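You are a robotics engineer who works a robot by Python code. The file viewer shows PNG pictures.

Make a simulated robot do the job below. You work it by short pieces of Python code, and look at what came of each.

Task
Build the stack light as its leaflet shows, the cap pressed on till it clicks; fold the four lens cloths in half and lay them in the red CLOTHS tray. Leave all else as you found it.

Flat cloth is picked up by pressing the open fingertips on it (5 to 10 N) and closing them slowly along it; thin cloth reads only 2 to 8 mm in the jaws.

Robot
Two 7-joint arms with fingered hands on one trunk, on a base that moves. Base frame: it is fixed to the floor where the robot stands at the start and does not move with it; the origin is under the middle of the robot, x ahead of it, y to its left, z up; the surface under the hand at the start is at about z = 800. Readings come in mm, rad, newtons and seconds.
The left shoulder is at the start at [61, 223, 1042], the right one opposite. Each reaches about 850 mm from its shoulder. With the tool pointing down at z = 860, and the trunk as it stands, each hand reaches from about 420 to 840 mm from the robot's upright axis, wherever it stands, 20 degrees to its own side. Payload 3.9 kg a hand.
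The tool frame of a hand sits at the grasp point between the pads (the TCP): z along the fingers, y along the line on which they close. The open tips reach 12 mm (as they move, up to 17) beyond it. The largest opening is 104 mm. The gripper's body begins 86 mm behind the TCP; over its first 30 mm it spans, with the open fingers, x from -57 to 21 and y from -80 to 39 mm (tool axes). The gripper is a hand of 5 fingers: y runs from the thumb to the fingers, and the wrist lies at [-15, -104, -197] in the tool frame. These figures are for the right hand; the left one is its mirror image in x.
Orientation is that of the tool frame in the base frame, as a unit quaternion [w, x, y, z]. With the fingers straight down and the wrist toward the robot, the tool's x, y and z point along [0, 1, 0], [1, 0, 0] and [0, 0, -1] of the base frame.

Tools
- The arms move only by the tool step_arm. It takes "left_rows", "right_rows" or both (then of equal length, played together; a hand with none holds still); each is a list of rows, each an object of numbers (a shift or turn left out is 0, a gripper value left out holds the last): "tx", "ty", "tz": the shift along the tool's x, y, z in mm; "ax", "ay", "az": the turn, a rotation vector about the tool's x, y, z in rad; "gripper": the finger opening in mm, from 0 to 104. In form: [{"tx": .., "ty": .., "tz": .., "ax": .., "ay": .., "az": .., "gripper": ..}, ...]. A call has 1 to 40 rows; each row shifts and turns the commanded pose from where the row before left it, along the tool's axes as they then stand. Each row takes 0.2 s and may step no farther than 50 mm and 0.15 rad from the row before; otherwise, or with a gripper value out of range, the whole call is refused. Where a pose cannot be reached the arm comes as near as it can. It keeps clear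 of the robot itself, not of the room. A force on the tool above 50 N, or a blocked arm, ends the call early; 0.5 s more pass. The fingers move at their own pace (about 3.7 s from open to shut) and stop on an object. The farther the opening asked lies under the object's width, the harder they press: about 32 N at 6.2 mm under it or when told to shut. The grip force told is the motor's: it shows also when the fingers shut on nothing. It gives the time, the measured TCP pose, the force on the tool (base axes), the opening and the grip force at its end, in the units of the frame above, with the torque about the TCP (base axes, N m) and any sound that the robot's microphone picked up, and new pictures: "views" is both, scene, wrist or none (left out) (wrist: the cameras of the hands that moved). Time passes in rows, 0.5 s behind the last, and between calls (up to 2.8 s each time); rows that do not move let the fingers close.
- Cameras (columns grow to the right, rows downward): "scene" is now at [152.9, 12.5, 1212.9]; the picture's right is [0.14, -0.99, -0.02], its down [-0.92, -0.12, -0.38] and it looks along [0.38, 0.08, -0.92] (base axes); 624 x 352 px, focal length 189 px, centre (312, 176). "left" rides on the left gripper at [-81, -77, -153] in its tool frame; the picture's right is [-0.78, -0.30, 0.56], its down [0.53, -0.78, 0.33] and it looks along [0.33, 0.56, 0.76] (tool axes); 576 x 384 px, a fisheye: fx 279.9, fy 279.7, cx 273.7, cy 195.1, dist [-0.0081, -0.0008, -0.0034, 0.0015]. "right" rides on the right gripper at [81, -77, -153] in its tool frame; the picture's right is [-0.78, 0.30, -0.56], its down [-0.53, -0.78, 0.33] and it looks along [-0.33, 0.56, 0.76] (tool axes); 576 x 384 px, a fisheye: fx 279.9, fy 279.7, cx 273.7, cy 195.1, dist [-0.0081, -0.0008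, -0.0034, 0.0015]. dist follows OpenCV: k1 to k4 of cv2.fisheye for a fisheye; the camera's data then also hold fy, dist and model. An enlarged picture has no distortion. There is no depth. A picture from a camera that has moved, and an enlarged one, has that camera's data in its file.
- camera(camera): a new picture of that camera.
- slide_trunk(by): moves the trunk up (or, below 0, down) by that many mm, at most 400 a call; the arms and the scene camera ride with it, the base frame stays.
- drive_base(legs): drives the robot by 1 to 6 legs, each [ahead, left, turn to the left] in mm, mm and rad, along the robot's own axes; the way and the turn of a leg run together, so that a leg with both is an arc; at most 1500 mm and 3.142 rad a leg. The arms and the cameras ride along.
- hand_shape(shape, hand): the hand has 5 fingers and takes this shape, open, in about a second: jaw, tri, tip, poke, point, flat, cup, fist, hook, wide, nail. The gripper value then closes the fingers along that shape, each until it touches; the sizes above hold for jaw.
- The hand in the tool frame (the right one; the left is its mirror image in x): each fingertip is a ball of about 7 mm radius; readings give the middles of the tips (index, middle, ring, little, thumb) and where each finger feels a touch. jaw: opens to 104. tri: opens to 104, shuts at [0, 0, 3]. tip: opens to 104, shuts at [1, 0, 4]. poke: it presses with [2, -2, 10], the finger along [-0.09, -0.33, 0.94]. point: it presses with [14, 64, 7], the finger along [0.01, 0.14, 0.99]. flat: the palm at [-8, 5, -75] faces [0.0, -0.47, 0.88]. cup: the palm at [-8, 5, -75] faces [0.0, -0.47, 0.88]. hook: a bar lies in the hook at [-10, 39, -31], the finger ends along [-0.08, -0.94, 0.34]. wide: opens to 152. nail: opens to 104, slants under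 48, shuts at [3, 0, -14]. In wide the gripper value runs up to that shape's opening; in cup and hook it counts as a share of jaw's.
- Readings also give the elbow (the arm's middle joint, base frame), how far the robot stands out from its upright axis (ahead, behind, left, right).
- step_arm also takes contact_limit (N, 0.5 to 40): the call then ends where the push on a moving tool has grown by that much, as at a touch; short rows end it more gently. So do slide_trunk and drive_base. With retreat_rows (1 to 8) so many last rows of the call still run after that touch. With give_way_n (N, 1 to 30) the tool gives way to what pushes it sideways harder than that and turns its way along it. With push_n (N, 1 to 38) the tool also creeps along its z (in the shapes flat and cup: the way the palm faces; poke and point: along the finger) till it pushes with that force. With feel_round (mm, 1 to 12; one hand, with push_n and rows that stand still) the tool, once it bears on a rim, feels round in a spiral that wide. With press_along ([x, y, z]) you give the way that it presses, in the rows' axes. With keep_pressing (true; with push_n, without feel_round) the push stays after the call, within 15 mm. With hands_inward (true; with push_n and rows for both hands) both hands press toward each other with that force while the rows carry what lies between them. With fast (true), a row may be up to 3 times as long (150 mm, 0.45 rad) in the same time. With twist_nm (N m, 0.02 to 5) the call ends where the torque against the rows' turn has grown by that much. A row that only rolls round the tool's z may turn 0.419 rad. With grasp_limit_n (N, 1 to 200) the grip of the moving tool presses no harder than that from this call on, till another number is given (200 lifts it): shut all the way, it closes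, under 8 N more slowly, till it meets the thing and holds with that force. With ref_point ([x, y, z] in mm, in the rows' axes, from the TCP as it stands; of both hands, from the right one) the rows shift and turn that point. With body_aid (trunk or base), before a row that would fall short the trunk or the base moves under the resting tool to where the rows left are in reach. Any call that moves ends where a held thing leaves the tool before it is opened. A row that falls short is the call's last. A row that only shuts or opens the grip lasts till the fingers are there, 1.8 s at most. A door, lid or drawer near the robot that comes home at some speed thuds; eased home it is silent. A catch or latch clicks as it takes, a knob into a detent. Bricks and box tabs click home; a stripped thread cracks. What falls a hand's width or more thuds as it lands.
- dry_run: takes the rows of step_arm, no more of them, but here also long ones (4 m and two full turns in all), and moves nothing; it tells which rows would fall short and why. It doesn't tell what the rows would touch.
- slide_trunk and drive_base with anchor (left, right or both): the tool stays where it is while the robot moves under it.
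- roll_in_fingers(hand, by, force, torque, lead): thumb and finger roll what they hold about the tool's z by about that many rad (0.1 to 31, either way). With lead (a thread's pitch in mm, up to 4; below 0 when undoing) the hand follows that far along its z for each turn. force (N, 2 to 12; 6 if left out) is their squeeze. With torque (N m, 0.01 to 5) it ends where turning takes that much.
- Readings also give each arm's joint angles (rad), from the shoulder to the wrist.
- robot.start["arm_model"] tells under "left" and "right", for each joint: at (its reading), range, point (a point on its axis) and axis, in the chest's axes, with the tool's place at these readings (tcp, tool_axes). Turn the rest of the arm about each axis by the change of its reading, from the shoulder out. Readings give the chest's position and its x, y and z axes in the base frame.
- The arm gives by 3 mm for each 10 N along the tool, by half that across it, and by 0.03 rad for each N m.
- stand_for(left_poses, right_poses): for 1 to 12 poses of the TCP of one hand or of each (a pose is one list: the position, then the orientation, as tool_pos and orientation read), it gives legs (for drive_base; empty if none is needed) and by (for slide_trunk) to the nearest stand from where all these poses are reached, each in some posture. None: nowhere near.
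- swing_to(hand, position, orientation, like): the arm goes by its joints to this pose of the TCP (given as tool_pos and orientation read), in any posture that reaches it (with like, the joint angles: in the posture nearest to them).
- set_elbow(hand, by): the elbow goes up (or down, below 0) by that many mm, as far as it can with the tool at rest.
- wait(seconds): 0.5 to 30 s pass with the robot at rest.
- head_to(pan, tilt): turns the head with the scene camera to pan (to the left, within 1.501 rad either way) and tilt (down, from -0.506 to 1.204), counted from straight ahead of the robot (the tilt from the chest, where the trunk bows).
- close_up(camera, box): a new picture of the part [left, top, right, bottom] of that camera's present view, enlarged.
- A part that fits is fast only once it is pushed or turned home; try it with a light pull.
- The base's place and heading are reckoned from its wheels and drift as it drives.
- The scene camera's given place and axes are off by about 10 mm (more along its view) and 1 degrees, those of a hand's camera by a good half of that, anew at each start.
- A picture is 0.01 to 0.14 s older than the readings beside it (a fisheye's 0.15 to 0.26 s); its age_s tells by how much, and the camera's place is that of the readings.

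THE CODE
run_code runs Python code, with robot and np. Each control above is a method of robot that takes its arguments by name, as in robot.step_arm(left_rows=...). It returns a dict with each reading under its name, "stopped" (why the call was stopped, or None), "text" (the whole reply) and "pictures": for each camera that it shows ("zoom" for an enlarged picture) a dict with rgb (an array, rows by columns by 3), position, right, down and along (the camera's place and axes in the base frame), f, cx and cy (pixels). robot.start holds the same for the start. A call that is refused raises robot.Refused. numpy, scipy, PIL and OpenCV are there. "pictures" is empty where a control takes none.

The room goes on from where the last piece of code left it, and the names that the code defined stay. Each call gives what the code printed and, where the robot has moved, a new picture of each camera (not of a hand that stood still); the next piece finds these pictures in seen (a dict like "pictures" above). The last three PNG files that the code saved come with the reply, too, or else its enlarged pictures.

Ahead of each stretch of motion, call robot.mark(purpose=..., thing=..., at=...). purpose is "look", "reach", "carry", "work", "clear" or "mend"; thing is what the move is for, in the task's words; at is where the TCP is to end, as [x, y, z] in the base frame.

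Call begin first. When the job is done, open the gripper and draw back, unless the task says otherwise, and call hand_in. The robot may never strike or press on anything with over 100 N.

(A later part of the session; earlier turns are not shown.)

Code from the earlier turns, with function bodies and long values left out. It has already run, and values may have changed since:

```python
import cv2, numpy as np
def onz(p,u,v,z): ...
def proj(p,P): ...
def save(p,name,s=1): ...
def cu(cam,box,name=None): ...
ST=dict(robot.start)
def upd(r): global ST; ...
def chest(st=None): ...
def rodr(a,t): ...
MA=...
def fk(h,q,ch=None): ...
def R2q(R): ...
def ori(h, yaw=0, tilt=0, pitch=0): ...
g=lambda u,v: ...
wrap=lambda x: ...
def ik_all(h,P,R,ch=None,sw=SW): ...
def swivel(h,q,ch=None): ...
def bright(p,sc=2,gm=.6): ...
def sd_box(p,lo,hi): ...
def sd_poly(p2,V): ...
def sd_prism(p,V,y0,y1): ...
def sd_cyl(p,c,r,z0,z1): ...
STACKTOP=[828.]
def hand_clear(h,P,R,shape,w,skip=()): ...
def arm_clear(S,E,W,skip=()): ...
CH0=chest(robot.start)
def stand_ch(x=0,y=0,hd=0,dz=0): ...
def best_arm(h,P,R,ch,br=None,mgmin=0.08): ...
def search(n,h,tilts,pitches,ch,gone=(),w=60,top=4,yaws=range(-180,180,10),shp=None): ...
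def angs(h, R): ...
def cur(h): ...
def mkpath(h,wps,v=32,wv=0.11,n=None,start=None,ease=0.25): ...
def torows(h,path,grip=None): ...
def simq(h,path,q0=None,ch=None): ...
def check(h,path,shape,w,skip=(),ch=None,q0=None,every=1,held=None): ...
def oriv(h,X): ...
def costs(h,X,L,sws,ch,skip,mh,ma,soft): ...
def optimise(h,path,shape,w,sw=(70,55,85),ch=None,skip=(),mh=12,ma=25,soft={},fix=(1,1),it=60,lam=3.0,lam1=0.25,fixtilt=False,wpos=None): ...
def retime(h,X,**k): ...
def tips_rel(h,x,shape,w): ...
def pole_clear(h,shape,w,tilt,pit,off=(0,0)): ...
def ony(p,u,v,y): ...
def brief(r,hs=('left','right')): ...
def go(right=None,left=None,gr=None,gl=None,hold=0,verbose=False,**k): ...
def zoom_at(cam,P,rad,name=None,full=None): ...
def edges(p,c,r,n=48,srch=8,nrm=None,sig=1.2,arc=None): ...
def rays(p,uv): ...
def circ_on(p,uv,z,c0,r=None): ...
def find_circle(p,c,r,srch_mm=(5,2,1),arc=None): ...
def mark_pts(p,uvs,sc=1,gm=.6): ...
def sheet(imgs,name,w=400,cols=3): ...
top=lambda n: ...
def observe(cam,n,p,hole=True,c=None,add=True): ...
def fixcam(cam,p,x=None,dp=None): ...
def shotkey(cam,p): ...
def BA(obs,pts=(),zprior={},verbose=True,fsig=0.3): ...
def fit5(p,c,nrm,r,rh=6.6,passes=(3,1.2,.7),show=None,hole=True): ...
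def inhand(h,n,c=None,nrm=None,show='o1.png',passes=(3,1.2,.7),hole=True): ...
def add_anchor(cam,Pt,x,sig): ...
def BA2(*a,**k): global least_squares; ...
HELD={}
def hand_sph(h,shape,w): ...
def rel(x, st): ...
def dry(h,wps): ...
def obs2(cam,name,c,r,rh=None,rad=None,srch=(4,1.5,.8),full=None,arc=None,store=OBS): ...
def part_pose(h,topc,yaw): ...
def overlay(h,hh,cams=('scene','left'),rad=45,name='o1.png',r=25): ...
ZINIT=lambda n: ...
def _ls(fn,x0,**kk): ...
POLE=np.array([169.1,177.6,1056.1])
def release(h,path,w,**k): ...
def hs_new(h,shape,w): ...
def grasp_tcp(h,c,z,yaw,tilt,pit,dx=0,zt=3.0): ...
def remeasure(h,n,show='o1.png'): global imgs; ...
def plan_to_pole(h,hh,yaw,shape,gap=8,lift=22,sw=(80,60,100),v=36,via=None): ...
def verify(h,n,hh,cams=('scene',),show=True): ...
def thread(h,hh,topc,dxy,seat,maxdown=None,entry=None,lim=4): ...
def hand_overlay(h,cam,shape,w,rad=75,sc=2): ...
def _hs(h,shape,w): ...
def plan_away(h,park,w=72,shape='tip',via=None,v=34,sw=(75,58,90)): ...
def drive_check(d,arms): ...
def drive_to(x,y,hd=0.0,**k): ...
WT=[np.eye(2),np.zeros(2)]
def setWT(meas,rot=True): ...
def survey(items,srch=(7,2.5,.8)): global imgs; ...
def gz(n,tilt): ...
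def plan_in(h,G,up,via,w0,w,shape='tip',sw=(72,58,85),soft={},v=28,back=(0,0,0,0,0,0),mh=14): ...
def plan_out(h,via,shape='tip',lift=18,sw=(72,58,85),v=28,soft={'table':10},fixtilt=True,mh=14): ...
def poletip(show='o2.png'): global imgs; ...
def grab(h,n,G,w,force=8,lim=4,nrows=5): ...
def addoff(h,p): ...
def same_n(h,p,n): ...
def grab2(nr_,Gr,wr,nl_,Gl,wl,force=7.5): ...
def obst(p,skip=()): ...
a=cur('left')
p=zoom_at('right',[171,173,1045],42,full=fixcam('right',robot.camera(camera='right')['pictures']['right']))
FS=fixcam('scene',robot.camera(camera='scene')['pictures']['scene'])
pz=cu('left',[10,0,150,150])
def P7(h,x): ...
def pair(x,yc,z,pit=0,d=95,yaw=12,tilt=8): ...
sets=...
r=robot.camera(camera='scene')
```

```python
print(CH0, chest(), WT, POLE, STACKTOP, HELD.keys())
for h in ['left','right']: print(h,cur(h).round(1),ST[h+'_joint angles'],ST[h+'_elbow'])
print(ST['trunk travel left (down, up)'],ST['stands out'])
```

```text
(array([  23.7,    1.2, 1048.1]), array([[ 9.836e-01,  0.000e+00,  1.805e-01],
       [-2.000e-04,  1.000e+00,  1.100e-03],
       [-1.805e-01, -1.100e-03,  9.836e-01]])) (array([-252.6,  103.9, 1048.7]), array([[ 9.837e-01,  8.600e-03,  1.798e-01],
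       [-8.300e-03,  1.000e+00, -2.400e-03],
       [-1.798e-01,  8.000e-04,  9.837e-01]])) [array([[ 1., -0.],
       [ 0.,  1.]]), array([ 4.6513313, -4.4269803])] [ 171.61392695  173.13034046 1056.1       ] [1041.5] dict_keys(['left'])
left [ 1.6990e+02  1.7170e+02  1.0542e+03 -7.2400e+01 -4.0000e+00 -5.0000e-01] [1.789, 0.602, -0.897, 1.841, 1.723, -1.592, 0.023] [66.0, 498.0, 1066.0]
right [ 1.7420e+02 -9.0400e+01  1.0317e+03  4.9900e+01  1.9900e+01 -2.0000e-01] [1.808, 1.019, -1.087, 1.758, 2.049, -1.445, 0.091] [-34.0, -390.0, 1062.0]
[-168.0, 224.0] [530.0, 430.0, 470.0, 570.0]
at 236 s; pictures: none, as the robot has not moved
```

```python
HELD.pop('left',None); STACKTOP[0]=1066; POLE[2]=1066
a=cur('left'); b=cur('right')
pl=mkpath('left',[a+[0,0,22,0,0,0],a+[-4,0,44,0,0,0],[120,160,1110,-62,4,4],[55,130,1100,-48,14,10]],v=28)
pr=mkpath('right',[[50,-125,1035,32,18,6]],n=len(pl)-1)
Ql=check('left',pl,'tip',68); Qr=check('right',pr,'tip',68,every=2)
print(robot.dry_run(left_rows=torows('left',pl),right_rows=torows('right',pr))['text'])
ch=stand_ch(-275.9,108,-0.5,224)
for h,p,Q in(('left',pl,Ql),('right',pr,Qr)):
    q=Q[-1]
    for dz in np.linspace(0,224,9): q=simq(h,[p[-1]],q,stand_ch(-275.9,108,-0.5,dz))[-1]
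    check(h,[p[-1]],'tip',68,ch=ch,q0=q); print(q.round(2),fk(h,q,ch)[2][3].round())
```

```text
0 [170, 172, 1054, -72, -4, -1] base:7 pole:13 | sw 63 arm base:123 base:153 base:162 | j6 0.42
1 [170, 172, 1063, -72, -4, -1] base:7 pole:22 | sw 63 arm base:126 base:159 base:170 | j6 0.40
2 [169, 172, 1083, -72, -4, -1] base:13 pole:31 | sw 62 arm base:133 base:172 base:189 | j6 0.37
3 [162, 171, 1101, -72, -4, 0] base:28 pole:40 | sw 62 arm base:141 base:184 green:194 | j6 0.35
4 [144, 167, 1108, -68, 0, 1] base:37 pole:49 | sw 62 arm base:147 base:192 green:194 | j6 0.37
5 [121, 160, 1110, -62, 4, 4] base:47 pole:61 | sw 62 arm base:153 green:194 green:194 | j6 0.41
6 [101, 153, 1109, -58, 7, 6] base:58 pole:72 | sw 62 arm base:158 green:194 green:194 | j6 0.46
7 [80, 143, 1107, -53, 10, 8] base:68 pole:75 | sw 64 arm base:161 green:194 green:194 | j4 0.43
8 [63, 134, 1102, -50, 13, 9] base:69 pole:80 | sw 65 arm base:164 green:194 green:194 | j4 0.35
9 [55, 130, 1100, -48, 14, 10] base:70 pole:83 | sw 66 arm base:165 green:194 green:194 | j4 0.31
0 [174, -90, 1032, 50, 20, 0] shelf:108 leaf:150 | sw 70 arm shelf:120 shelf:120 shelf:120 | j6 0.56
2 [155, -96, 1032, 47, 20, 1] shelf:133 leaf:170 | sw 70 arm table:136 shelf:149 shelf:149 | j6 0.60
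4 [121, -105, 1033, 42, 19, 2] shelf:164 leaf:200 | sw 70 arm table:142 shelf:199 shelf:199 | j4 0.49
6 [86, -115, 1034, 37, 19, 4] shelf:197 table:220 | sw 70 arm table:157 shelf:250 shelf:250 | j4 0.35
8 [56, -123, 1035, 33, 18, 6] table:222 shelf:228 | sw 69 arm table:177 table:294 table:295 | j4 0.23
9 [50, -125, 1035, 32, 18, 6] table:223 shelf:234 | sw 69 arm table:182 table:295 table:295 | j4 0.21
every row is in reach
left fingertips at the last pose, as now bent (base frame): [[72.0, 108.0, 1103.0], [64.0, 154.0, 1156.0], [76.0, 168.0, 1158.0], [84.0, 178.0, 1160.0], [36.0, 152.0, 1093.0]]
right fingertips at the last pose, as now bent (base frame): [[85.0, -102.0, 1034.0], [55.0, -148.0, 1076.0], [63.0, -165.0, 1078.0], [67.0, -177.0, 1081.0], [15.0, -146.0, 1027.0]]
0 [  55.  130. 1100.  -48.   14.   10.] OUT OF REACH
[ 1.32  0.84 -1.11  2.51  1.09 -1.13  0.87] [   3.  562. 1177.]
0 [50, -125, 1035, 32, 18, 6] table:223 shelf:234 | sw 100 arm shelf:304 shelf:304 shelf:304 | j4 0.06
[ 1.4   1.7  -1.51  2.45  1.58 -0.56  0.17] [-241. -443. 1275.]
at 236 s; pictures: scene
```

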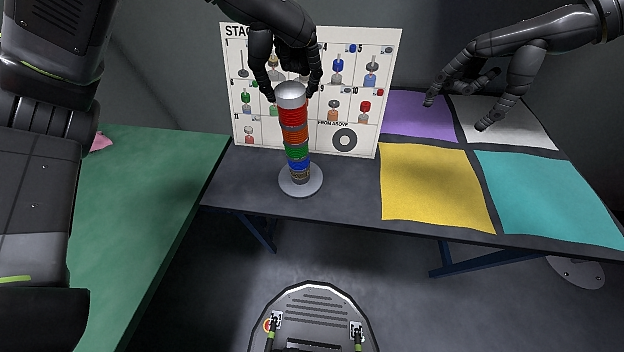

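```python
m=MA['right']; print(m['d4'][[0,-1]],m['rng'].round(2).tolist())
def bm(h,x,ch,minclr=20,sws=np.radians(np.arange(10,125,5.))):
    k=ik_all(h,np.array(x[:3],float),ori(h,*x[3:]),ch,sw=sws)
    if k is None: return -1,0,0
    c,nm=arm_clear(k['S'],k['E'],k['W']); s=np.where(c>minclr,k['mg'],-0.9); i=s.argmax()
    return s[i],np.degrees(k['sw'][i]),k['q'][i]
keys={'teal':(190,-425,812,0),'yel':(197,-167,812,0),'white':(470,-450,812,0),'purp':(480,-260,812,0),'mid':(260,-335,1080,10),'up':(280,-335,1400,30),'far':(620,-335,1350,30),'lay':(500,-335,1238,25),'n1':(490,-335,1350,20),'lay2':(385,-335,1240,5)}
for X in(-160,-200,-240):
  for dz in(120,170,224):
    ch=stand_ch(X,-310,0,dz); out=[]
    for n,(x,yc,z,pit) in keys.items():
        P=pair(x,yc,z,pit,95,6,12); v=[bm(h,P[h],ch) for h in P]; out.append(f'{n} {min(a[0] for a in v):.2f}')
    print(X,dz,' '.join(out))
```

```text
[631.29129859 233.91310558] [[-1.15, 2.97], [-0.4, 2.57], [-2.57, 2.57], [0.03, 2.51], [-2.86, 2.86], [-2.01, 2.01], [-3.0, 3.0]]
-160 120 teal 0.07 yel 0.11 white 0.61 purp 0.55 mid 0.05 up 0.46 far 0.41 lay 0.90 n1 0.70 lay2 0.64
-160 170 teal 0.19 yel 0.23 white 0.57 purp 0.59 mid 0.00 up 0.47 far 0.63 lay 0.87 n1 0.76 lay2 0.71
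-160 224 teal 0.34 yel 0.38 white 0.51 purp 0.61 mid -1.00 up 0.30 far 0.71 lay 0.80 n1 0.83 lay2 0.62
-200 120 teal 0.18 yel 0.22 white 0.52 purp 0.57 mid 0.18 up 0.49 far -1.00 lay 0.88 n1 0.69 lay2 0.67
-200 170 teal 0.29 yel 0.33 white 0.47 purp 0.64 mid 0.14 up 0.56 far -1.00 lay 0.92 n1 0.77 lay2 0.75
-200 224 teal 0.43 yel 0.47 white 0.38 purp 0.60 mid 0.13 up 0.40 far 0.51 lay 0.95 n1 0.85 lay2 0.78
-240 120 teal 0.30 yel 0.34 white 0.39 purp 0.61 mid 0.32 up 0.56 far -1.00 lay 0.79 n1 0.54 lay2 0.70
-240 170 teal 0.40 yel 0.45 white 0.29 purp 0.53 mid 0.28 up 0.60 far -1.00 lay 0.84 n1 0.67 lay2 0.78
-240 224 teal 0.54 yel 0.58 white -1.00 purp 0.24 mid 0.28 up 0.51 far -1.00 lay 0.87 n1 0.76 lay2 0.85
at 236 s; pictures: none, as the robot has not moved
```

```python
a=cur('left')
pl=mkpath('left',[a+[0,0,22,0,0,0],a+[-3,-1,44,0,0,0],[152,150,1115,-60,6,4]],v=26)
Ql=check('left',pl,'tip',68,every=2)
q=Ql[-1]
for dz in np.linspace(0,224,9): q=simq('left',[pl[-1]],q,stand_ch(-275.9,108,-0.5,dz))[-1]
check('left',[pl[-1]],'tip',68,ch=stand_ch(-275.9,108,-0.5,224),q0=q); print(fk('left',q,stand_ch(-275.9,108,-0.5,224))[2][3].round())
robot.mark(purpose='clear',thing='cap',at=[152,150,1115])
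r=release('left',pl,68)
```

```text
0 [170, 172, 1054, -72, -4, -1] base:7 pole:13 | sw 63 arm base:123 base:153 base:162 | j6 0.42
2 [169, 171, 1088, -72, -4, -1] base:17 pole:33 | sw 62 arm base:135 base:175 green:194 | j6 0.37
4 [160, 164, 1111, -69, -1, 1] base:36 pole:46 | sw 62 arm base:141 base:187 green:194 | j6 0.36
6 [152, 150, 1115, -60, 6, 4] base:39 pole:49 | sw 62 arm base:143 base:187 green:194 | j6 0.42
0 [152, 150, 1115, -60, 6, 4] base:39 pole:49 | sw 69 arm base:188 base:210 base:210 | j4 0.39
[  32.  536. 1190.]
t 239.7 stopped: None | base [-275.9, 108.0, -0.009] chest [-252.5, 103.9, 1048.7] [0.9837, -0.0083, -0.1798]
   left [152.6, 150.0, 1117.0, -60.0, 5.7, 4.2] F [0.6, -0.3, -0.5] T [-0.02, 0.08, -0.05] w 69.0 ff 0.1 sw 61 E [69.0, 485.0, 1097.1] q [1.894, 0.557, -0.848, 1.778, 1.77, -1.595, 0.337]
   > left joints allow a turn about the tool's z of: [1.745, -2.967]
at 240 s; pictures: scene, left
```

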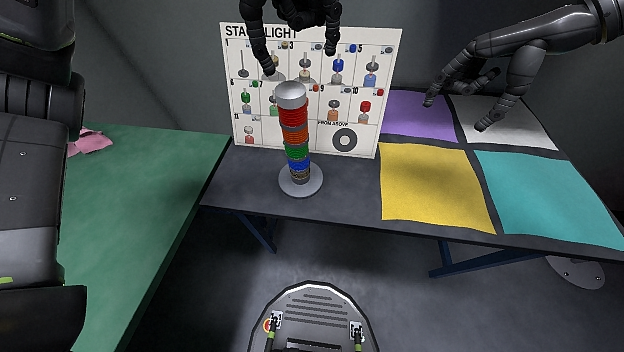

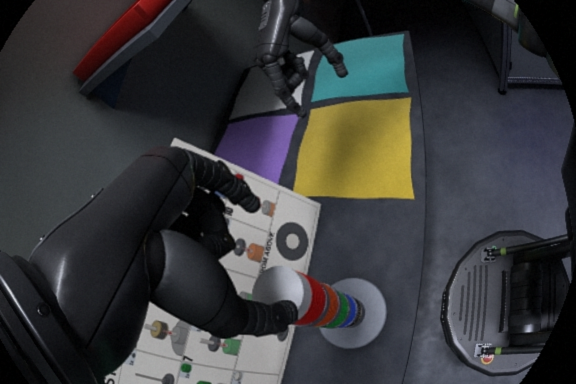

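```python
pk=cu('scene',[220,20,404,200]); save(pk['rgb'],'stack.png',1)
robot.mark(purpose='reach',thing='teal lens cloth',at=[190,-330,830])
r=upd(robot.slide_trunk(by=220,anchor='both')); print(r['text'])
```

```text
clock: 243.6
left_tool_pos: [152.1, 150.9, 1117.0]
left_orientation: [0.05, 0.964, 0.257, -0.041]
left_wrist_force: [0.3, -0.2, -0.6]
left_torque: [-0.03, 0.03, -0.02]
left_grip_width: 69.0
left_finger_force: 0.0
left_shape: tip
left_fingertips: [[0.2, 40.8, 3.7], [7.2, -2.7, -46.9], [25.1, -6.2, -56.3], [35.7, -9.0, -62.5], [-0.1, -41.6, 2.6]]
left_joint angles: [1.276, 0.71, -1.087, 1.936, 1.464, -1.187, 0.145]
left_elbow: [-11.0, 526.0, 1204.0]
right_tool_pos: [174.2, -90.1, 1030.5]
right_orientation: [-0.163, 0.338, 0.925, 0.058]
right_wrist_force: [-0.2, -0.6, -0.1]
right_torque: [0.09, -0.03, -0.01]
right_grip_width: 69.7
right_finger_force: 0.1
right_shape: tip
right_fingertips: [[-0.3, 41.1, 3.9], [-8.3, -4.1, -48.3], [-25.5, -5.6, -55.1], [-35.8, -9.3, -62.2], [-0.5, -42.7, 3.4]]
right_joint angles: [1.257, 1.007, -1.321, 1.677, 1.892, -1.019, -0.253]
right_elbow: [-87.0, -386.0, 1216.0]
trunk travel left (down, up): [-388.0, 4.0]
robot x, y, heading: [-275.9, 108.0, -0.009]
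stands out: [540.0, 300.0, 500.0, 560.0]
chest position: [-304.1, 104.4, 1270.4]
chest axes: [[1.0, -0.0086, -0.0021], [0.0086, 1.0, 0.0006], [0.0021, -0.0006, 1.0]]
head pan, tilt: [0.098, 0.798]
at 244 s; pictures: scene, stack.png
```

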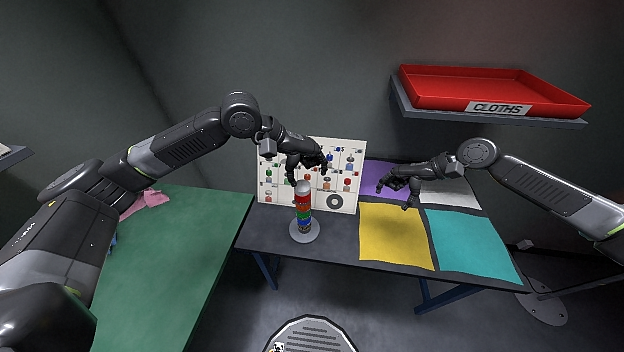

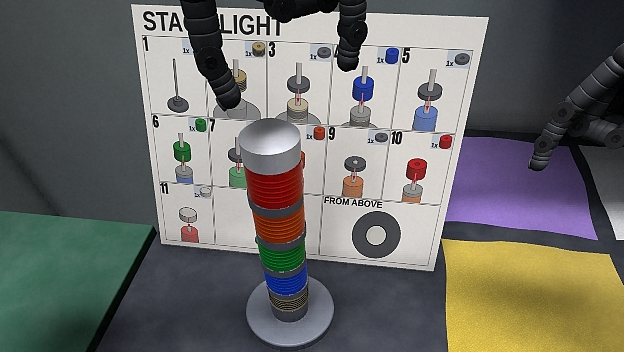

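```python
tA=cu('scene',[380,30,604,156]); save(bright(tA,2,0.8) if False else tA['rgb'],'tA.png',2)
cA=cu('scene',[330,145,560,305]); save(cA['rgb'],'cA.png',2); print(tA['rgb'].shape,cA['rgb'].shape,tA['position'])
```

```text
(352, 624, 3) (352, 624, 3) [-192.8  112.3 1472.5]
at 244 s; pictures: tA.png, cA.png
```

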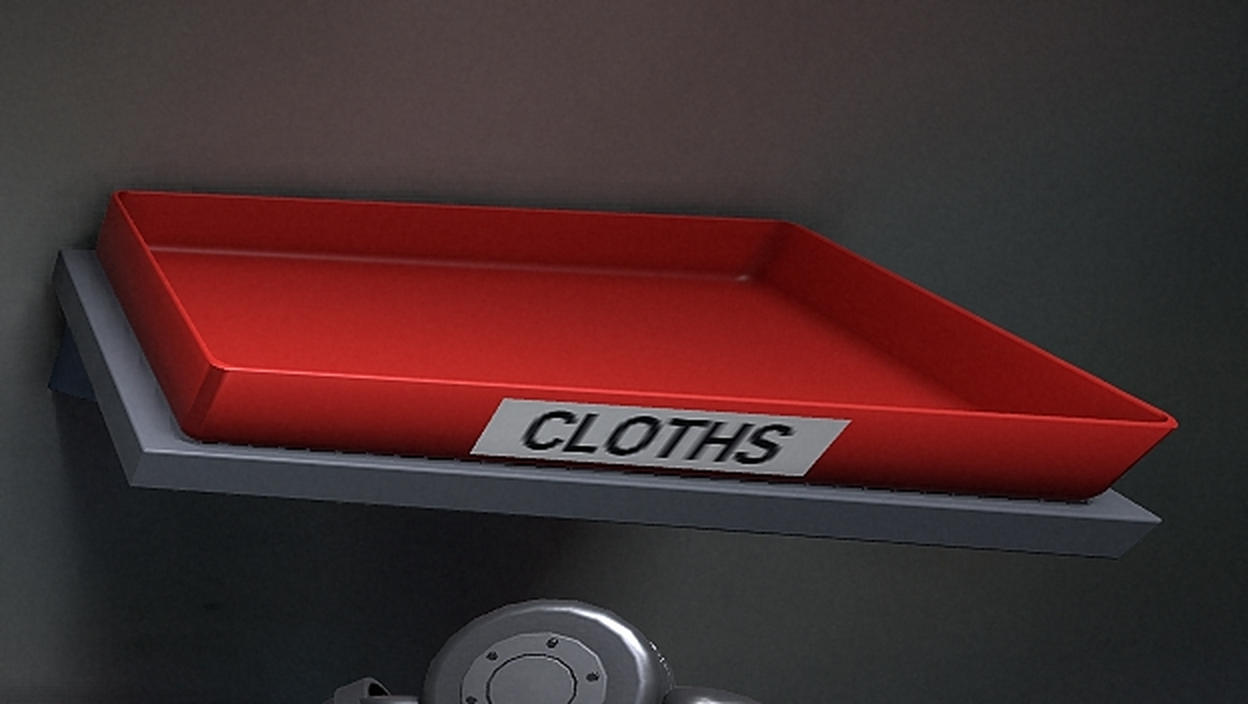

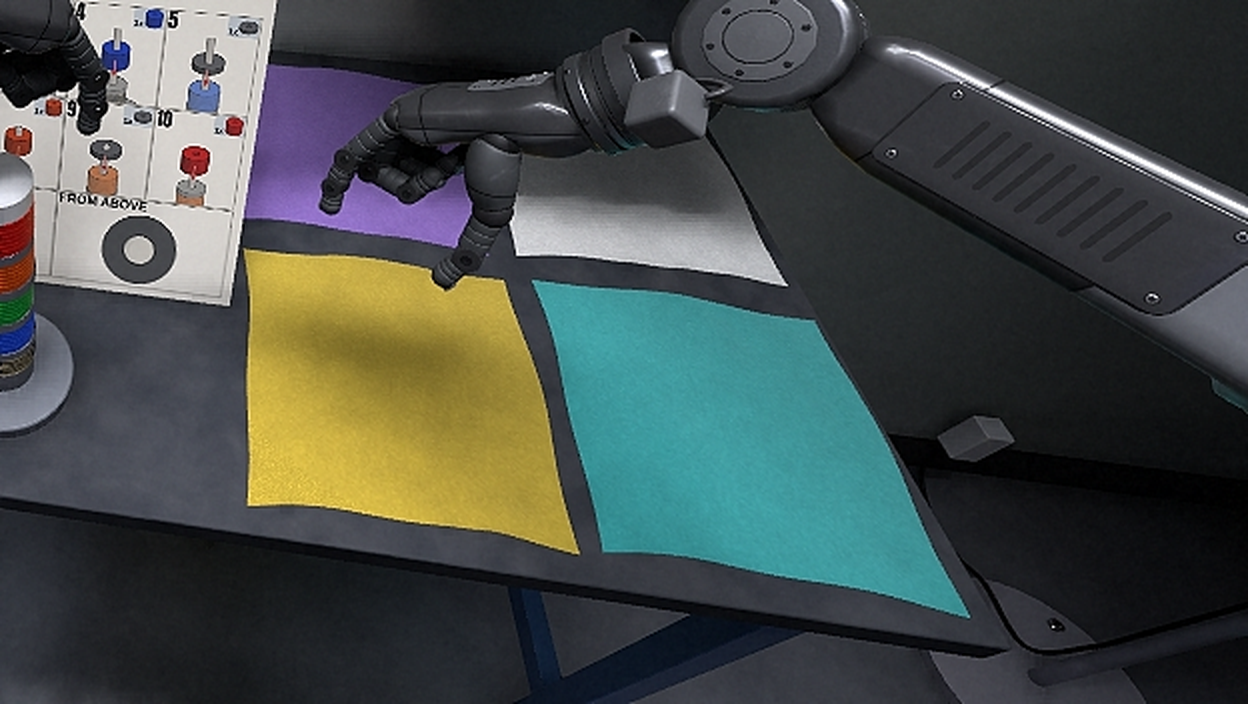

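```python
tAf=fixcam('scene',tA); cAf=fixcam('scene',cA)
for n,pts in {'yellow':[(244,250),(504,280),(580,554),(247,506)],'teal':[(532,281),(816,321),(970,617),(603,551)],'white':[(516,255),(786,287)],'table':[(1003,650),(0,497)]}.items():
    print(n,[onz(cAf,*g(*p),802).round().tolist()[:2] for p in pts])
for z in(1250,1257,1265): print('rim',z,[onz(tAf,*g(*p),z).round().tolist()[:2] for p in [(116,191),(792,222),(1180,423),(217,369)]])
for z in(1219,): print('shelf',z,[onz(tAf,*g(*p),z).round().tolist()[:2] for p in [(62,251),(1162,520),(142,451)]], 'foot',[onz(tAf,*g(*p),z).round().tolist()[:2] for p in [(192,440),(1095,501),(748,279)]])
b=ST['robot x, y, heading']; c=chest(); Rz=rodr([0,0,1],b[2]); CH0_old=CH0
CH0=(Rz.T@(c[0]-[b[0],b[1],0]),Rz.T@c[1]); print(CH0)
for X in(-120,-135,-150,-165,-180):
    ch=stand_ch(X,-310,0,0); out=[]
    for n,(x,yc,z,pit) in keys.items():
        P=pair(x,yc,z,pit,95,6,12); v=[bm(h,P[h],ch) for h in P]; out.append(f'{n} {min(a[0] for a in v):.2f}')
    print(X,' '.join(out))
```

```text
yellow [[327.0, -47.0], [317.0, -296.0], [66.0, -282.0], [76.0, -32.0]]
teal [[319.0, -322.0], [300.0, -573.0], [50.0, -549.0], [70.0, -300.0]]
white [[349.0, -316.0], [337.0, -565.0]]
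table [[30.0, -558.0], [63.0, 163.0]]
rim 1250 [[676.0, -155.0], [659.0, -590.0], [364.0, -576.0], [375.0, -139.0]]
rim 1257 [[649.0, -146.0], [633.0, -568.0], [347.0, -554.0], [358.0, -131.0]]
rim 1265 [[619.0, -137.0], [603.0, -543.0], [327.0, -530.0], [338.0, -122.0]]
shelf 1219 [[647.0, -121.0], [328.0, -568.0], [346.0, -105.0]] foot [[361.0, -134.0], [344.0, -552.0], [644.0, -575.0]]
(array([ -28.16645835,   -3.85365077, 1270.4       ]), array([[ 1.00003690e+00, -4.00226798e-04,  2.10531488e-03],
       [ 4.00226798e-04,  1.00003690e+00, -5.81075955e-04],
       [-2.10000000e-03,  6.00000000e-04,  1.00000000e+00]]))
-120 teal 0.38 yel 0.42 white 0.48 purp 0.64 mid 0.04 up 0.32 far 0.69 lay 0.85 n1 0.93 lay2 0.66
-135 teal 0.41 yel 0.46 white 0.44 purp 0.63 mid 0.09 up 0.35 far 0.63 lay 0.91 n1 0.90 lay2 0.72
-150 teal 0.45 yel 0.50 white 0.38 purp 0.58 mid 0.14 up 0.39 far 0.52 lay 0.97 n1 0.87 lay2 0.78
-165 teal 0.49 yel 0.54 white 0.29 purp 0.51 mid 0.19 up 0.43 far -1.00 lay 0.93 n1 0.84 lay2 0.84
-180 teal 0.53 yel 0.58 white -1.00 purp 0.38 mid 0.25 up 0.48 far -1.00 lay 0.90 n1 0.80 lay2 0.87
at 244 s; pictures: none, as the robot has not moved
```

```python
arms={h:(cur(h),np.array(ST[h+'_joint angles']),'tip') for h in('left','right')}
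drive_check((121,-428),arms)
```

```text
left [ 152.  151. 1117.] base:41 arm base:213 E [ -11.  524. 1205.] | right [ 174.  -90. 1030.] shelf:108 arm shelf:122 E [ -87. -388. 1215.]
left [ 172.   80. 1117.] base:49 arm base:187 E [   9.  453. 1205.] | right [ 194. -161. 1030.] shelf:89 arm shelf:102 E [ -66. -459. 1215.]
left [ 192.    8. 1117.] base:105 arm base:165 E [  29.  381. 1205.] | right [ 215. -233. 1030.] shelf:69 arm shelf:82 E [ -46. -531. 1215.]
left [ 213.  -63. 1117.] shelf:61 arm base:144 E [  49.  310. 1205.] | right [ 235. -304. 1030.] shelf:50 arm shelf:61 E [ -26. -602. 1215.]
left [ 233. -134. 1117.] shelf:29 arm base:117 E [  70.  239. 1205.] | right [ 255. -375. 1030.] shelf:31 arm shelf:41 E [  -6. -673. 1215.]
left [ 253. -206. 1117.] shelf:9 arm shelf:77 E [  90.  167. 1205.] | right [ 275. -447. 1030.] shelf:12 arm shelf:21 E [  14. -745. 1215.]
left [ 273. -277. 1117.] shelf:-10 arm shelf:58 E [ 110.   96. 1205.] | right [ 295. -518. 1030.] shelf:1 arm shelf:30 E [  34. -816. 1215.]
at 244 s; pictures: none, as the robot has not moved
```

```python
def pair2(c,rot,z,pit=0,d=100,tilt=13):
    u=np.array([-np.sin(np.radians(rot)),np.cos(np.radians(rot))]); c=np.array(c,float)[:2]
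    return {'left':np.r_[c+d*u,z,rot,tilt,pit],'right':np.r_[c-d*u,z,rot,tilt,pit]}
D=np.array([121,-428.])
H=pair2(np.array([195,-436])-D,-5,915)
pl=mkpath('left',[[118,112,1100,-48,9,2],[88,92,1020,-26,12,0],H['left']],v=36)
pr=mkpath('right',[[115,-112,985,22,16,0],H['right']],n=len(pl)-1)
Ql=check('left',pl,'tip',60,every=1); Qr=check('right',pr,'tip',60,every=2)
def hh(pl,pr,w=40,shape='tip'):
    out=[]
    for a,b in zip(pl,pr):
        A=hand_sph('left',shape,w);B=hand_sph('right',shape,w); pa=a[:3]+A[:,:3]@ori('left',*a[3:]).T; pb=b[:3]+B[:,:3]@ori('right',*b[3:]).T
        out.append((np.linalg.norm(pa[:,None]-pb[None],axis=2)-A[:,3,None]-B[None,:,3]).min())
    return np.round(out)
print(hh(pl,pr))
print(robot.dry_run(left_rows=torows('left',pl),right_rows=torows('right',pr))['text'].split('\n')[0])
drive_check(D,{'left':(pl[-1],Ql[-1],'tip'),'right':(pr[-1],Qr[-1],'tip')}); print(Ql[-1].round(2),Qr[-1].round(2))
```

```text
0 [152, 151, 1117, -60, 6, 4] base:40 pole:49 | sw 70 arm base:196 base:212 base:212 | j4 0.59
1 [147, 144, 1116, -58, 6, 4] base:41 pole:52 | sw 70 arm base:194 base:210 base:210 | j4 0.56
2 [136, 131, 1112, -55, 7, 3] base:45 pole:60 | sw 71 arm base:188 base:206 base:206 | j4 0.52
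3 [122, 115, 1103, -50, 9, 2] base:56 pole:67 | sw 71 arm base:181 base:199 base:199 | j4 0.46
4 [111, 106, 1091, -44, 10, 1] base:51 pole:60 | sw 72 arm base:174 base:192 base:192 | j4 0.41
5 [101, 99, 1072, -38, 11, 1] base:37 pole:52 | sw 72 arm base:165 base:180 base:180 | j4 0.36
6 [93, 94, 1049, -33, 11, 0] base:27 pole:47 | sw 71 arm base:157 base:167 base:167 | j4 0.33
7 [88, 92, 1024, -27, 12, 0] base:21 pole:41 | sw 71 arm base:150 base:155 base:155 | j4 0.31
8 [86, 92, 999, -21, 12, 0] base:15 pole:35 | sw 70 arm base:143 base:144 base:144 | j4 0.30
9 [84, 92, 972, -16, 13, 0] base:17 pole:37 | sw 68 arm base:135 base:135 base:135 | j4 0.32
10 [83, 92, 944, -10, 13, 0] base:20 pole:40 | sw 66 arm base:130 base:130 base:130 | j4 0.34
11 [83, 92, 924, -7, 13, 0] base:22 pole:42 | sw 65 arm base:128 base:128 base:127 | j4 0.37
12 [83, 92, 915, -5, 13, 0] base:23 pole:44 | sw 64 arm base:128 base:128 base:126 | j4 0.39
0 [174, -90, 1030, 50, 20, 0] shelf:108 leaf:150 | sw 84 arm shelf:120 shelf:120 shelf:120 | j4 0.84
2 [163, -96, 1024, 45, 19, 0] shelf:130 leaf:162 | sw 86 arm shelf:145 shelf:145 shelf:145 | j4 0.74
4 [139, -107, 1007, 34, 18, 0] shelf:168 leaf:173 | sw 90 arm shelf:196 shelf:196 shelf:196 | j4 0.55
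6 [116, -112, 986, 22, 16, 0] table:175 leaf:183 | sw 93 arm shelf:245 shelf:245 shelf:245 | j4 0.39
8 [94, -112, 960, 11, 15, 0] table:149 leaf:189 | sw 94 arm shelf:289 shelf:289 shelf:289 | j4 0.26
10 [74, -110, 930, 0, 14, 0] table:119 leaf:192 | sw 94 arm table:289 table:289 table:289 | j4 0.18
12 [65, -108, 915, -5, 13, 0] table:104 leaf:193 | sw 94 arm table:278 table:278 table:278 | j4 0.17
[178. 175. 169. 163. 162. 161. 161. 137. 114.  92.  71.  58.  52.]
every row is in reach
left [ 83.  92. 915.] base:23 arm base:128 E [ -37.  461. 1077.] | right [  65. -108.  915.] table:104 arm table:278 E [-169. -421. 1184.]
left [103.  20. 915.] base:64 arm base:109 E [ -16.  389. 1077.] | right [  85. -179.  915.] table:104 arm table:273 E [-149. -493. 1184.]
left [123. -51. 915.] table:104 arm base:93 E [   4.  318. 1077.] | right [ 106. -250.  915.] table:104 arm table:268 E [-129. -564. 1184.]
left [ 143. -122.  915.] table:104 arm base:79 E [  24.  247. 1077.] | right [ 126. -322.  915.] table:104 arm table:266 E [-109. -635. 1184.]
left [ 163. -194.  915.] table:104 arm base:51 E [  44.  175. 1077.] | right [ 146. -393.  915.] table:104 arm table:264 E [ -89. -707. 1184.]
left [ 184. -265.  915.] table:104 arm base:51 E [  64.  104. 1077.] | right [ 166. -464.  915.] table:104 arm shelf:248 E [ -69. -778. 1184.]
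left [ 204. -336.  915.] table:104 arm base:89 E [  84.   33. 1077.] | right [ 186. -536.  915.] table:104 arm shelf:229 E [ -48. -849. 1184.]
[ 0.85  0.49 -1.44  2.12  0.29 -1.43  1.55] [ 0.86  1.22 -1.49  2.35  0.32 -1.02  1.61]
at 244 s; pictures: scene
```

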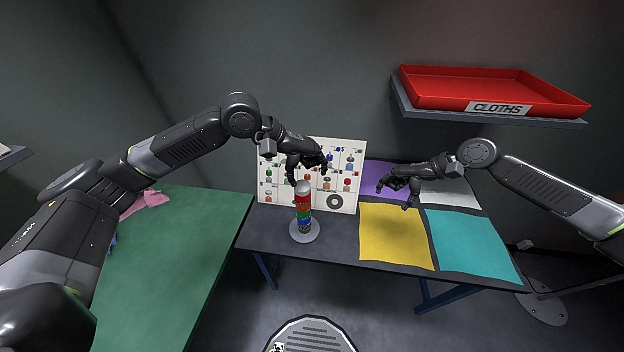

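```python
D=np.array([124,-405.])
H=pair2(np.array([188,-436])-D,-5,910)
pl=mkpath('left',[[112,102,1102,-48,9,2],[76,72,1022,-26,12,0],H['left']],v=36)
pr=mkpath('right',[[112,-128,982,22,16,0],H['right']],n=len(pl)-1)
Ql=check('left',pl,'tip',60,every=2); Qr=check('right',pr,'tip',60,every=4); print(hh(pl,pr))
drive_check(D,{'left':(pl[-1],Ql[-1],'tip'),'right':(pr[-1],Qr[-1],'tip')})
t=robot.dry_run(left_rows=torows('left',pl),right_rows=torows('right',pr))['text'].split('\n')[0]; print(t)
if t.startswith('every row'):
    robot.mark(purpose='reach',thing='teal lens cloth',at=[185,-436,812])
    n=len(pl)-1; gg=[68]*3+[42]*(n-3)
    r=go(left=pl,right=pr,gl=gg,gr=gg)
```

```text
0 [152, 151, 1117, -60, 6, 4] base:40 pole:49 | sw 70 arm base:196 base:212 base:212 | j4 0.59
2 [133, 126, 1113, -55, 7, 3] base:48 pole:64 | sw 71 arm base:187 base:206 base:206 | j4 0.51
4 [103, 94, 1093, -44, 10, 1] base:59 pole:70 | sw 72 arm base:173 base:194 base:195 | j4 0.40
6 [82, 77, 1051, -33, 11, 0] base:48 pole:68 | sw 71 arm base:157 base:172 base:175 | j4 0.32
8 [75, 71, 1000, -21, 12, 0] base:38 pole:59 | sw 69 arm base:147 base:150 base:154 | j4 0.31
10 [73, 69, 941, -10, 13, 0] base:41 pole:62 | sw 66 arm base:140 base:136 base:135 | j4 0.36
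12 [73, 69, 910, -5, 13, 0] base:43 pole:64 | sw 64 arm base:139 base:136 base:128 | j4 0.42
0 [174, -90, 1030, 50, 20, 0] shelf:108 leaf:150 | sw 84 arm shelf:120 shelf:120 shelf:120 | j4 0.84
4 [138, -118, 1005, 34, 18, 0] shelf:170 leaf:177 | sw 90 arm shelf:197 shelf:197 shelf:197 | j4 0.56
8 [89, -130, 956, 11, 15, 0] table:145 leaf:198 | sw 97 arm shelf:295 shelf:295 shelf:295 | j4 0.27
12 [55, -131, 910, -5, 13, 0] table:99 foot:207 | sw 98 arm table:276 table:276 table:276 | j4 0.16
[178. 175. 169. 164. 164. 162. 161. 137. 113.  90.  69.  57.  52.]
left [ 73.  69. 910.] base:43 arm base:136 E [ -28.  438. 1073.] | right [  55. -131.  910.] table:99 arm table:276 E [-191. -431. 1199.]
left [ 93.   1. 910.] base:85 arm base:113 E [  -8.  371. 1073.] | right [  76. -198.  910.] table:99 arm table:270 E [-171. -499. 1199.]
left [114. -66. 910.] table:99 arm base:93 E [  13.  303. 1073.] | right [  97. -266.  910.] table:99 arm table:265 E [-150. -566. 1199.]
left [ 135. -134.  910.] table:99 arm base:73 E [  34.  236. 1073.] | right [ 117. -333.  910.] table:99 arm table:262 E [-129. -634. 1199.]
left [ 155. -201.  910.] table:99 arm base:40 E [  54.  168. 1073.] | right [ 138. -401.  910.] table:99 arm table:260 E [-109. -701. 1199.]
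left [ 176. -269.  910.] table:99 arm base:44 E [  75.  101. 1073.] | right [ 159. -468.  910.] table:99 arm shelf:256 E [ -88. -769. 1199.]
left [ 197. -336.  910.] table:99 arm base:82 E [  96.   33. 1073.] | right [ 179. -536.  910.] table:99 arm shelf:237 E [ -67. -836. 1199.]
every row is in reach
t 247.1 stopped: None | base [-275.9, 108.0, -0.009] chest [-305.7, 103.5, 1273.1] [1.0, -0.0086, -0.0006]
   right [55.0, -130.6, 910.2, -5.1, 12.9, -0.0] F [0.1, -0.4, -0.3] T [0.09, -0.04, 0.05] w 43.0 ff 0.1 sw 97 E [-194.0, -429.0, 1199.0] q [0.773, 1.299, -1.443, 2.347, 0.284, -0.942, 1.595]
   left [72.8, 68.1, 910.3, -5.0, 13.0, 0.2] F [0.4, -0.3, -0.5] T [0.0, 0.02, 0.01] w 39.6 ff 0.2 sw 63 E [-32.0, 439.0, 1071.0] q [0.845, 0.412, -1.475, 2.093, 0.25, -1.47, 1.585]
   > left joints allow a turn about the tool's z of: [1.396, -0.698]
   > right joints allow a turn about the tool's z of: [1.745, -0.524]
at 247 s; pictures: scene, right, left
```

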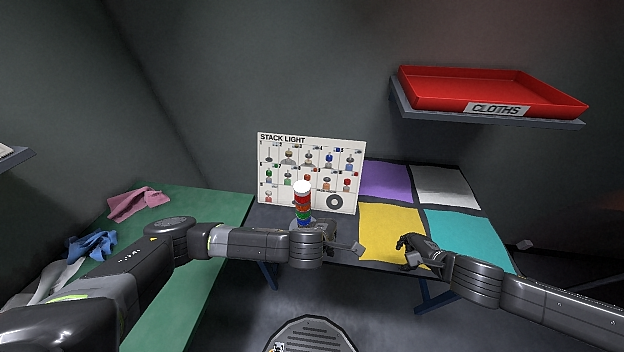

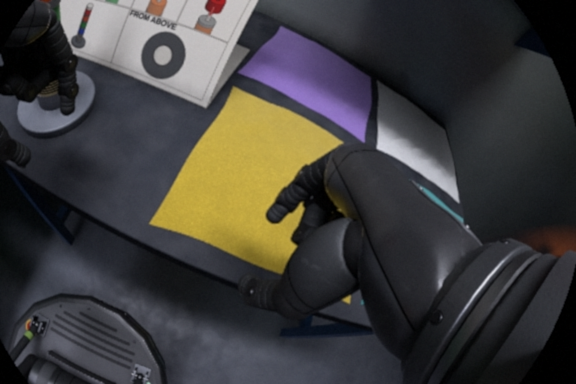

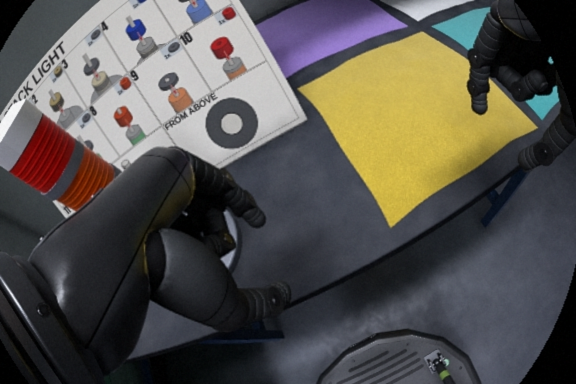

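```python
cB=cu('scene',[350,150,500,235]); save(cB['rgb'],'cB.png',2)
rB=cu('right',[190,10,470,200]); save(rB['rgb'],'rB.png',2); print(rB['rgb'].shape)
robot.mark(purpose='reach',thing='teal lens cloth',at=[185,-436,812])
r=drive_to(-152,-297,-0.009)
```

```text
(576, 576, 3)
t 250.0 stopped: None | base [-154.0, -290.9, -0.018] chest [-183.2, -294.6, 1273.1] [0.9999, -0.0161, 0.0]
   left [195.3, -332.4, 910.4, -5.3, 13.1, 0.2] F [0.4, 0.1, -0.8] T [-0.05, 0.0, -0.03] w 39.6 ff 0.1 sw 63 E [94.0, 38.0, 1071.0] q [0.845, 0.415, -1.473, 2.094, 0.25, -1.468, 1.585]
   right [176.1, -531.0, 911.0, -5.6, 12.8, 0.1] F [-0.2, -0.6, 0.0] T [0.12, -0.06, 0.05] w 43.0 ff 0.1 sw 97 E [-74.0, -830.0, 1198.0] q [0.773, 1.295, -1.442, 2.347, 0.284, -0.946, 1.595]
   > stands out: [400.0, 300.0, 400.0, 600.0]
at 250 s; pictures: scene, right, left, cB.png, rB.png
```

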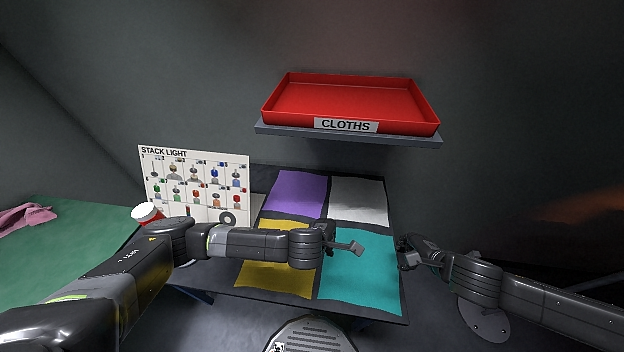

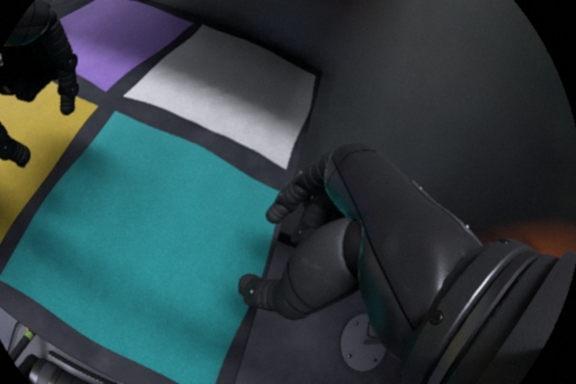

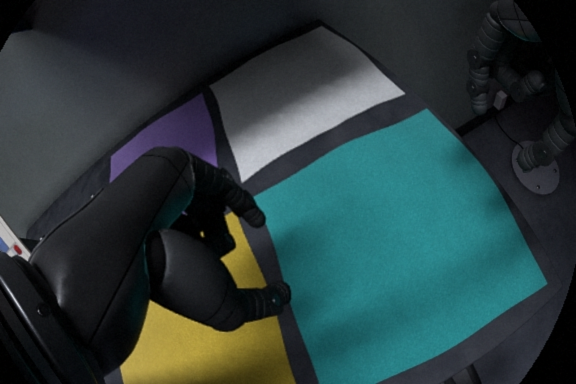

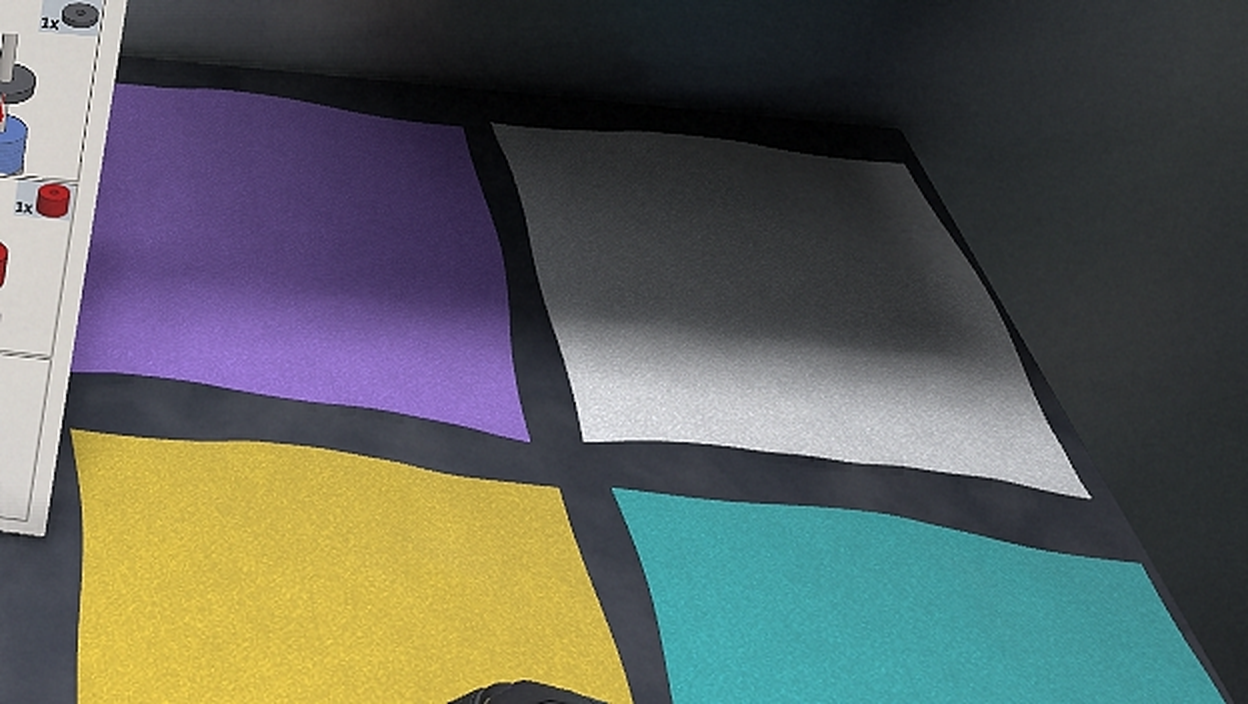

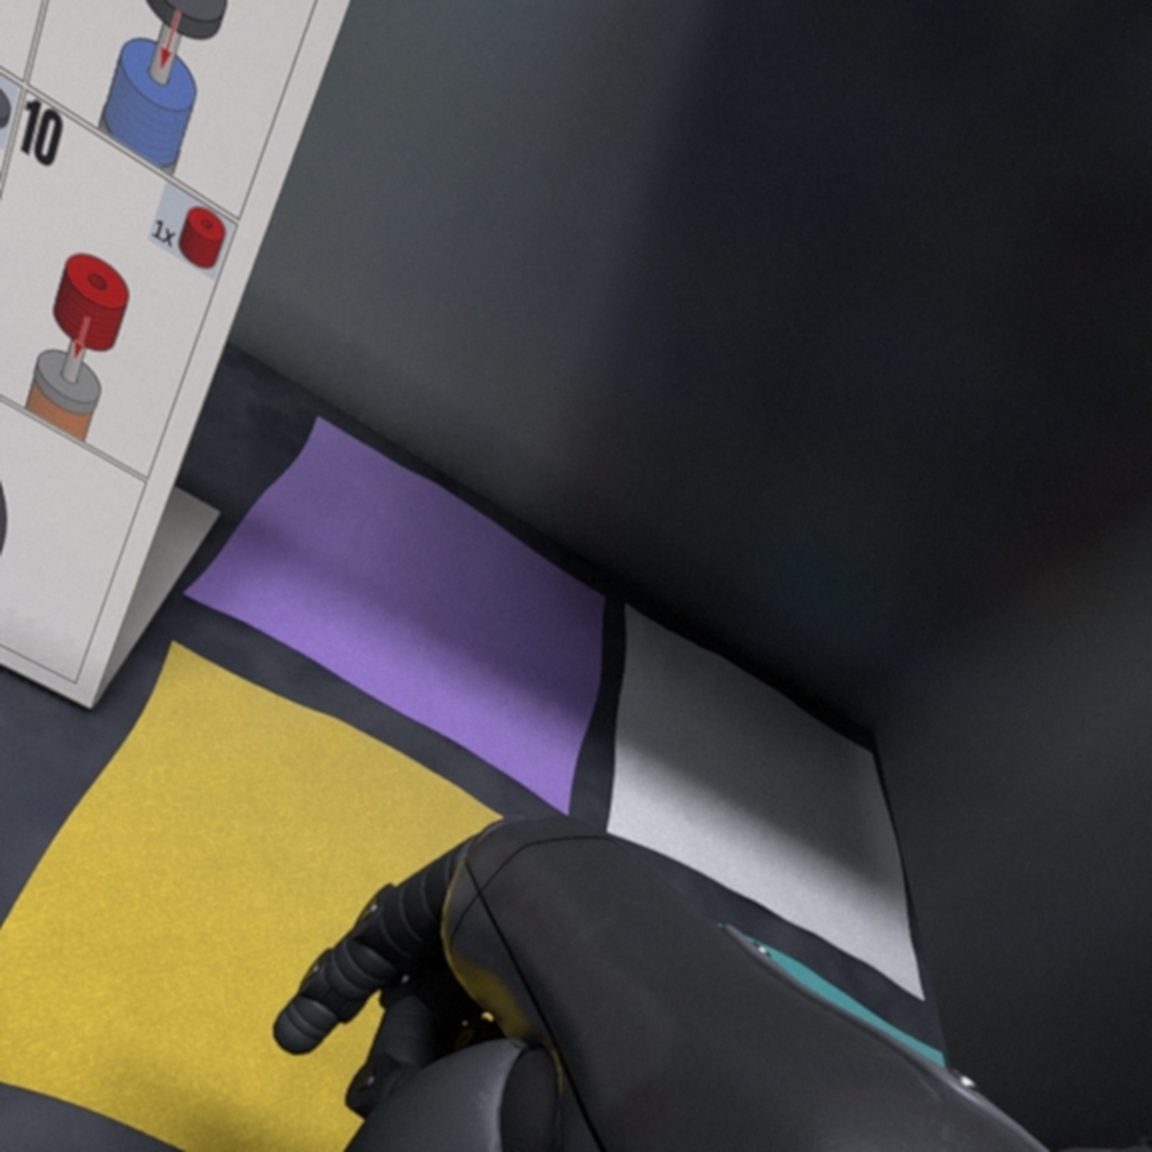

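```python
def ortho(p,x0,x1,y0,y1,z,s=1.5):
    xs=np.arange(x1,x0,-1/s); ys=np.arange(y1,y0,-1/s); X,Y=np.meshgrid(xs,ys,indexing='ij')
    uv=proj(p,np.stack([X,Y,np.full_like(X,z)],-1).reshape(-1,3)).reshape(*X.shape,2).astype(np.float32)
    im=cv2.remap(p['rgb'],uv[...,0],uv[...,1],cv2.INTER_CUBIC)
    return (255*(im/255.)**0.75).astype(np.uint8)
def grid(im,x1,y1,s,step=50):
    im=im.copy(); H_,W_=im.shape[:2]
    for x in range(int(np.floor(x1/step))*step,int(x1-H_/s),-step):
        v=int(round((x1-x)*s)); cv2.putText(im,str(x),(2,v+4),0,0.4,(255,255,0),1)
        for y in range(int(np.floor(y1/step))*step,int(y1-W_/s),-step):
            u=int(round((y1-y)*s)); cv2.drawMarker(im,(u,v),(255,255,0),cv2.MARKER_CROSS,5,1)
    for y in range(int(np.floor(y1/step))*step,int(y1-W_/s),-step): cv2.putText(im,str(y),(int((y1-y)*s)-16,12),0,0.4,(255,255,0),1)
    return im
tB=cu('scene',[245,50,455,168]); save(tB['rgb'],'tB.png',2)
cC=cu('scene',[170,155,470,324]); save(cC['rgb'],'cC.png',2)
S0={k:fixcam(k,seen[k]) for k in('left','right')}
ims=[grid(ortho(p,20,340,-600,-280,801,1.5),340,-280,1.5) for p in(fixcam('scene',cC),S0['left'],S0['right'])]
save(np.hstack(ims),'o.png')
```

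```text
at 250 s; pictures: tB.png, cC.png, o.png
```

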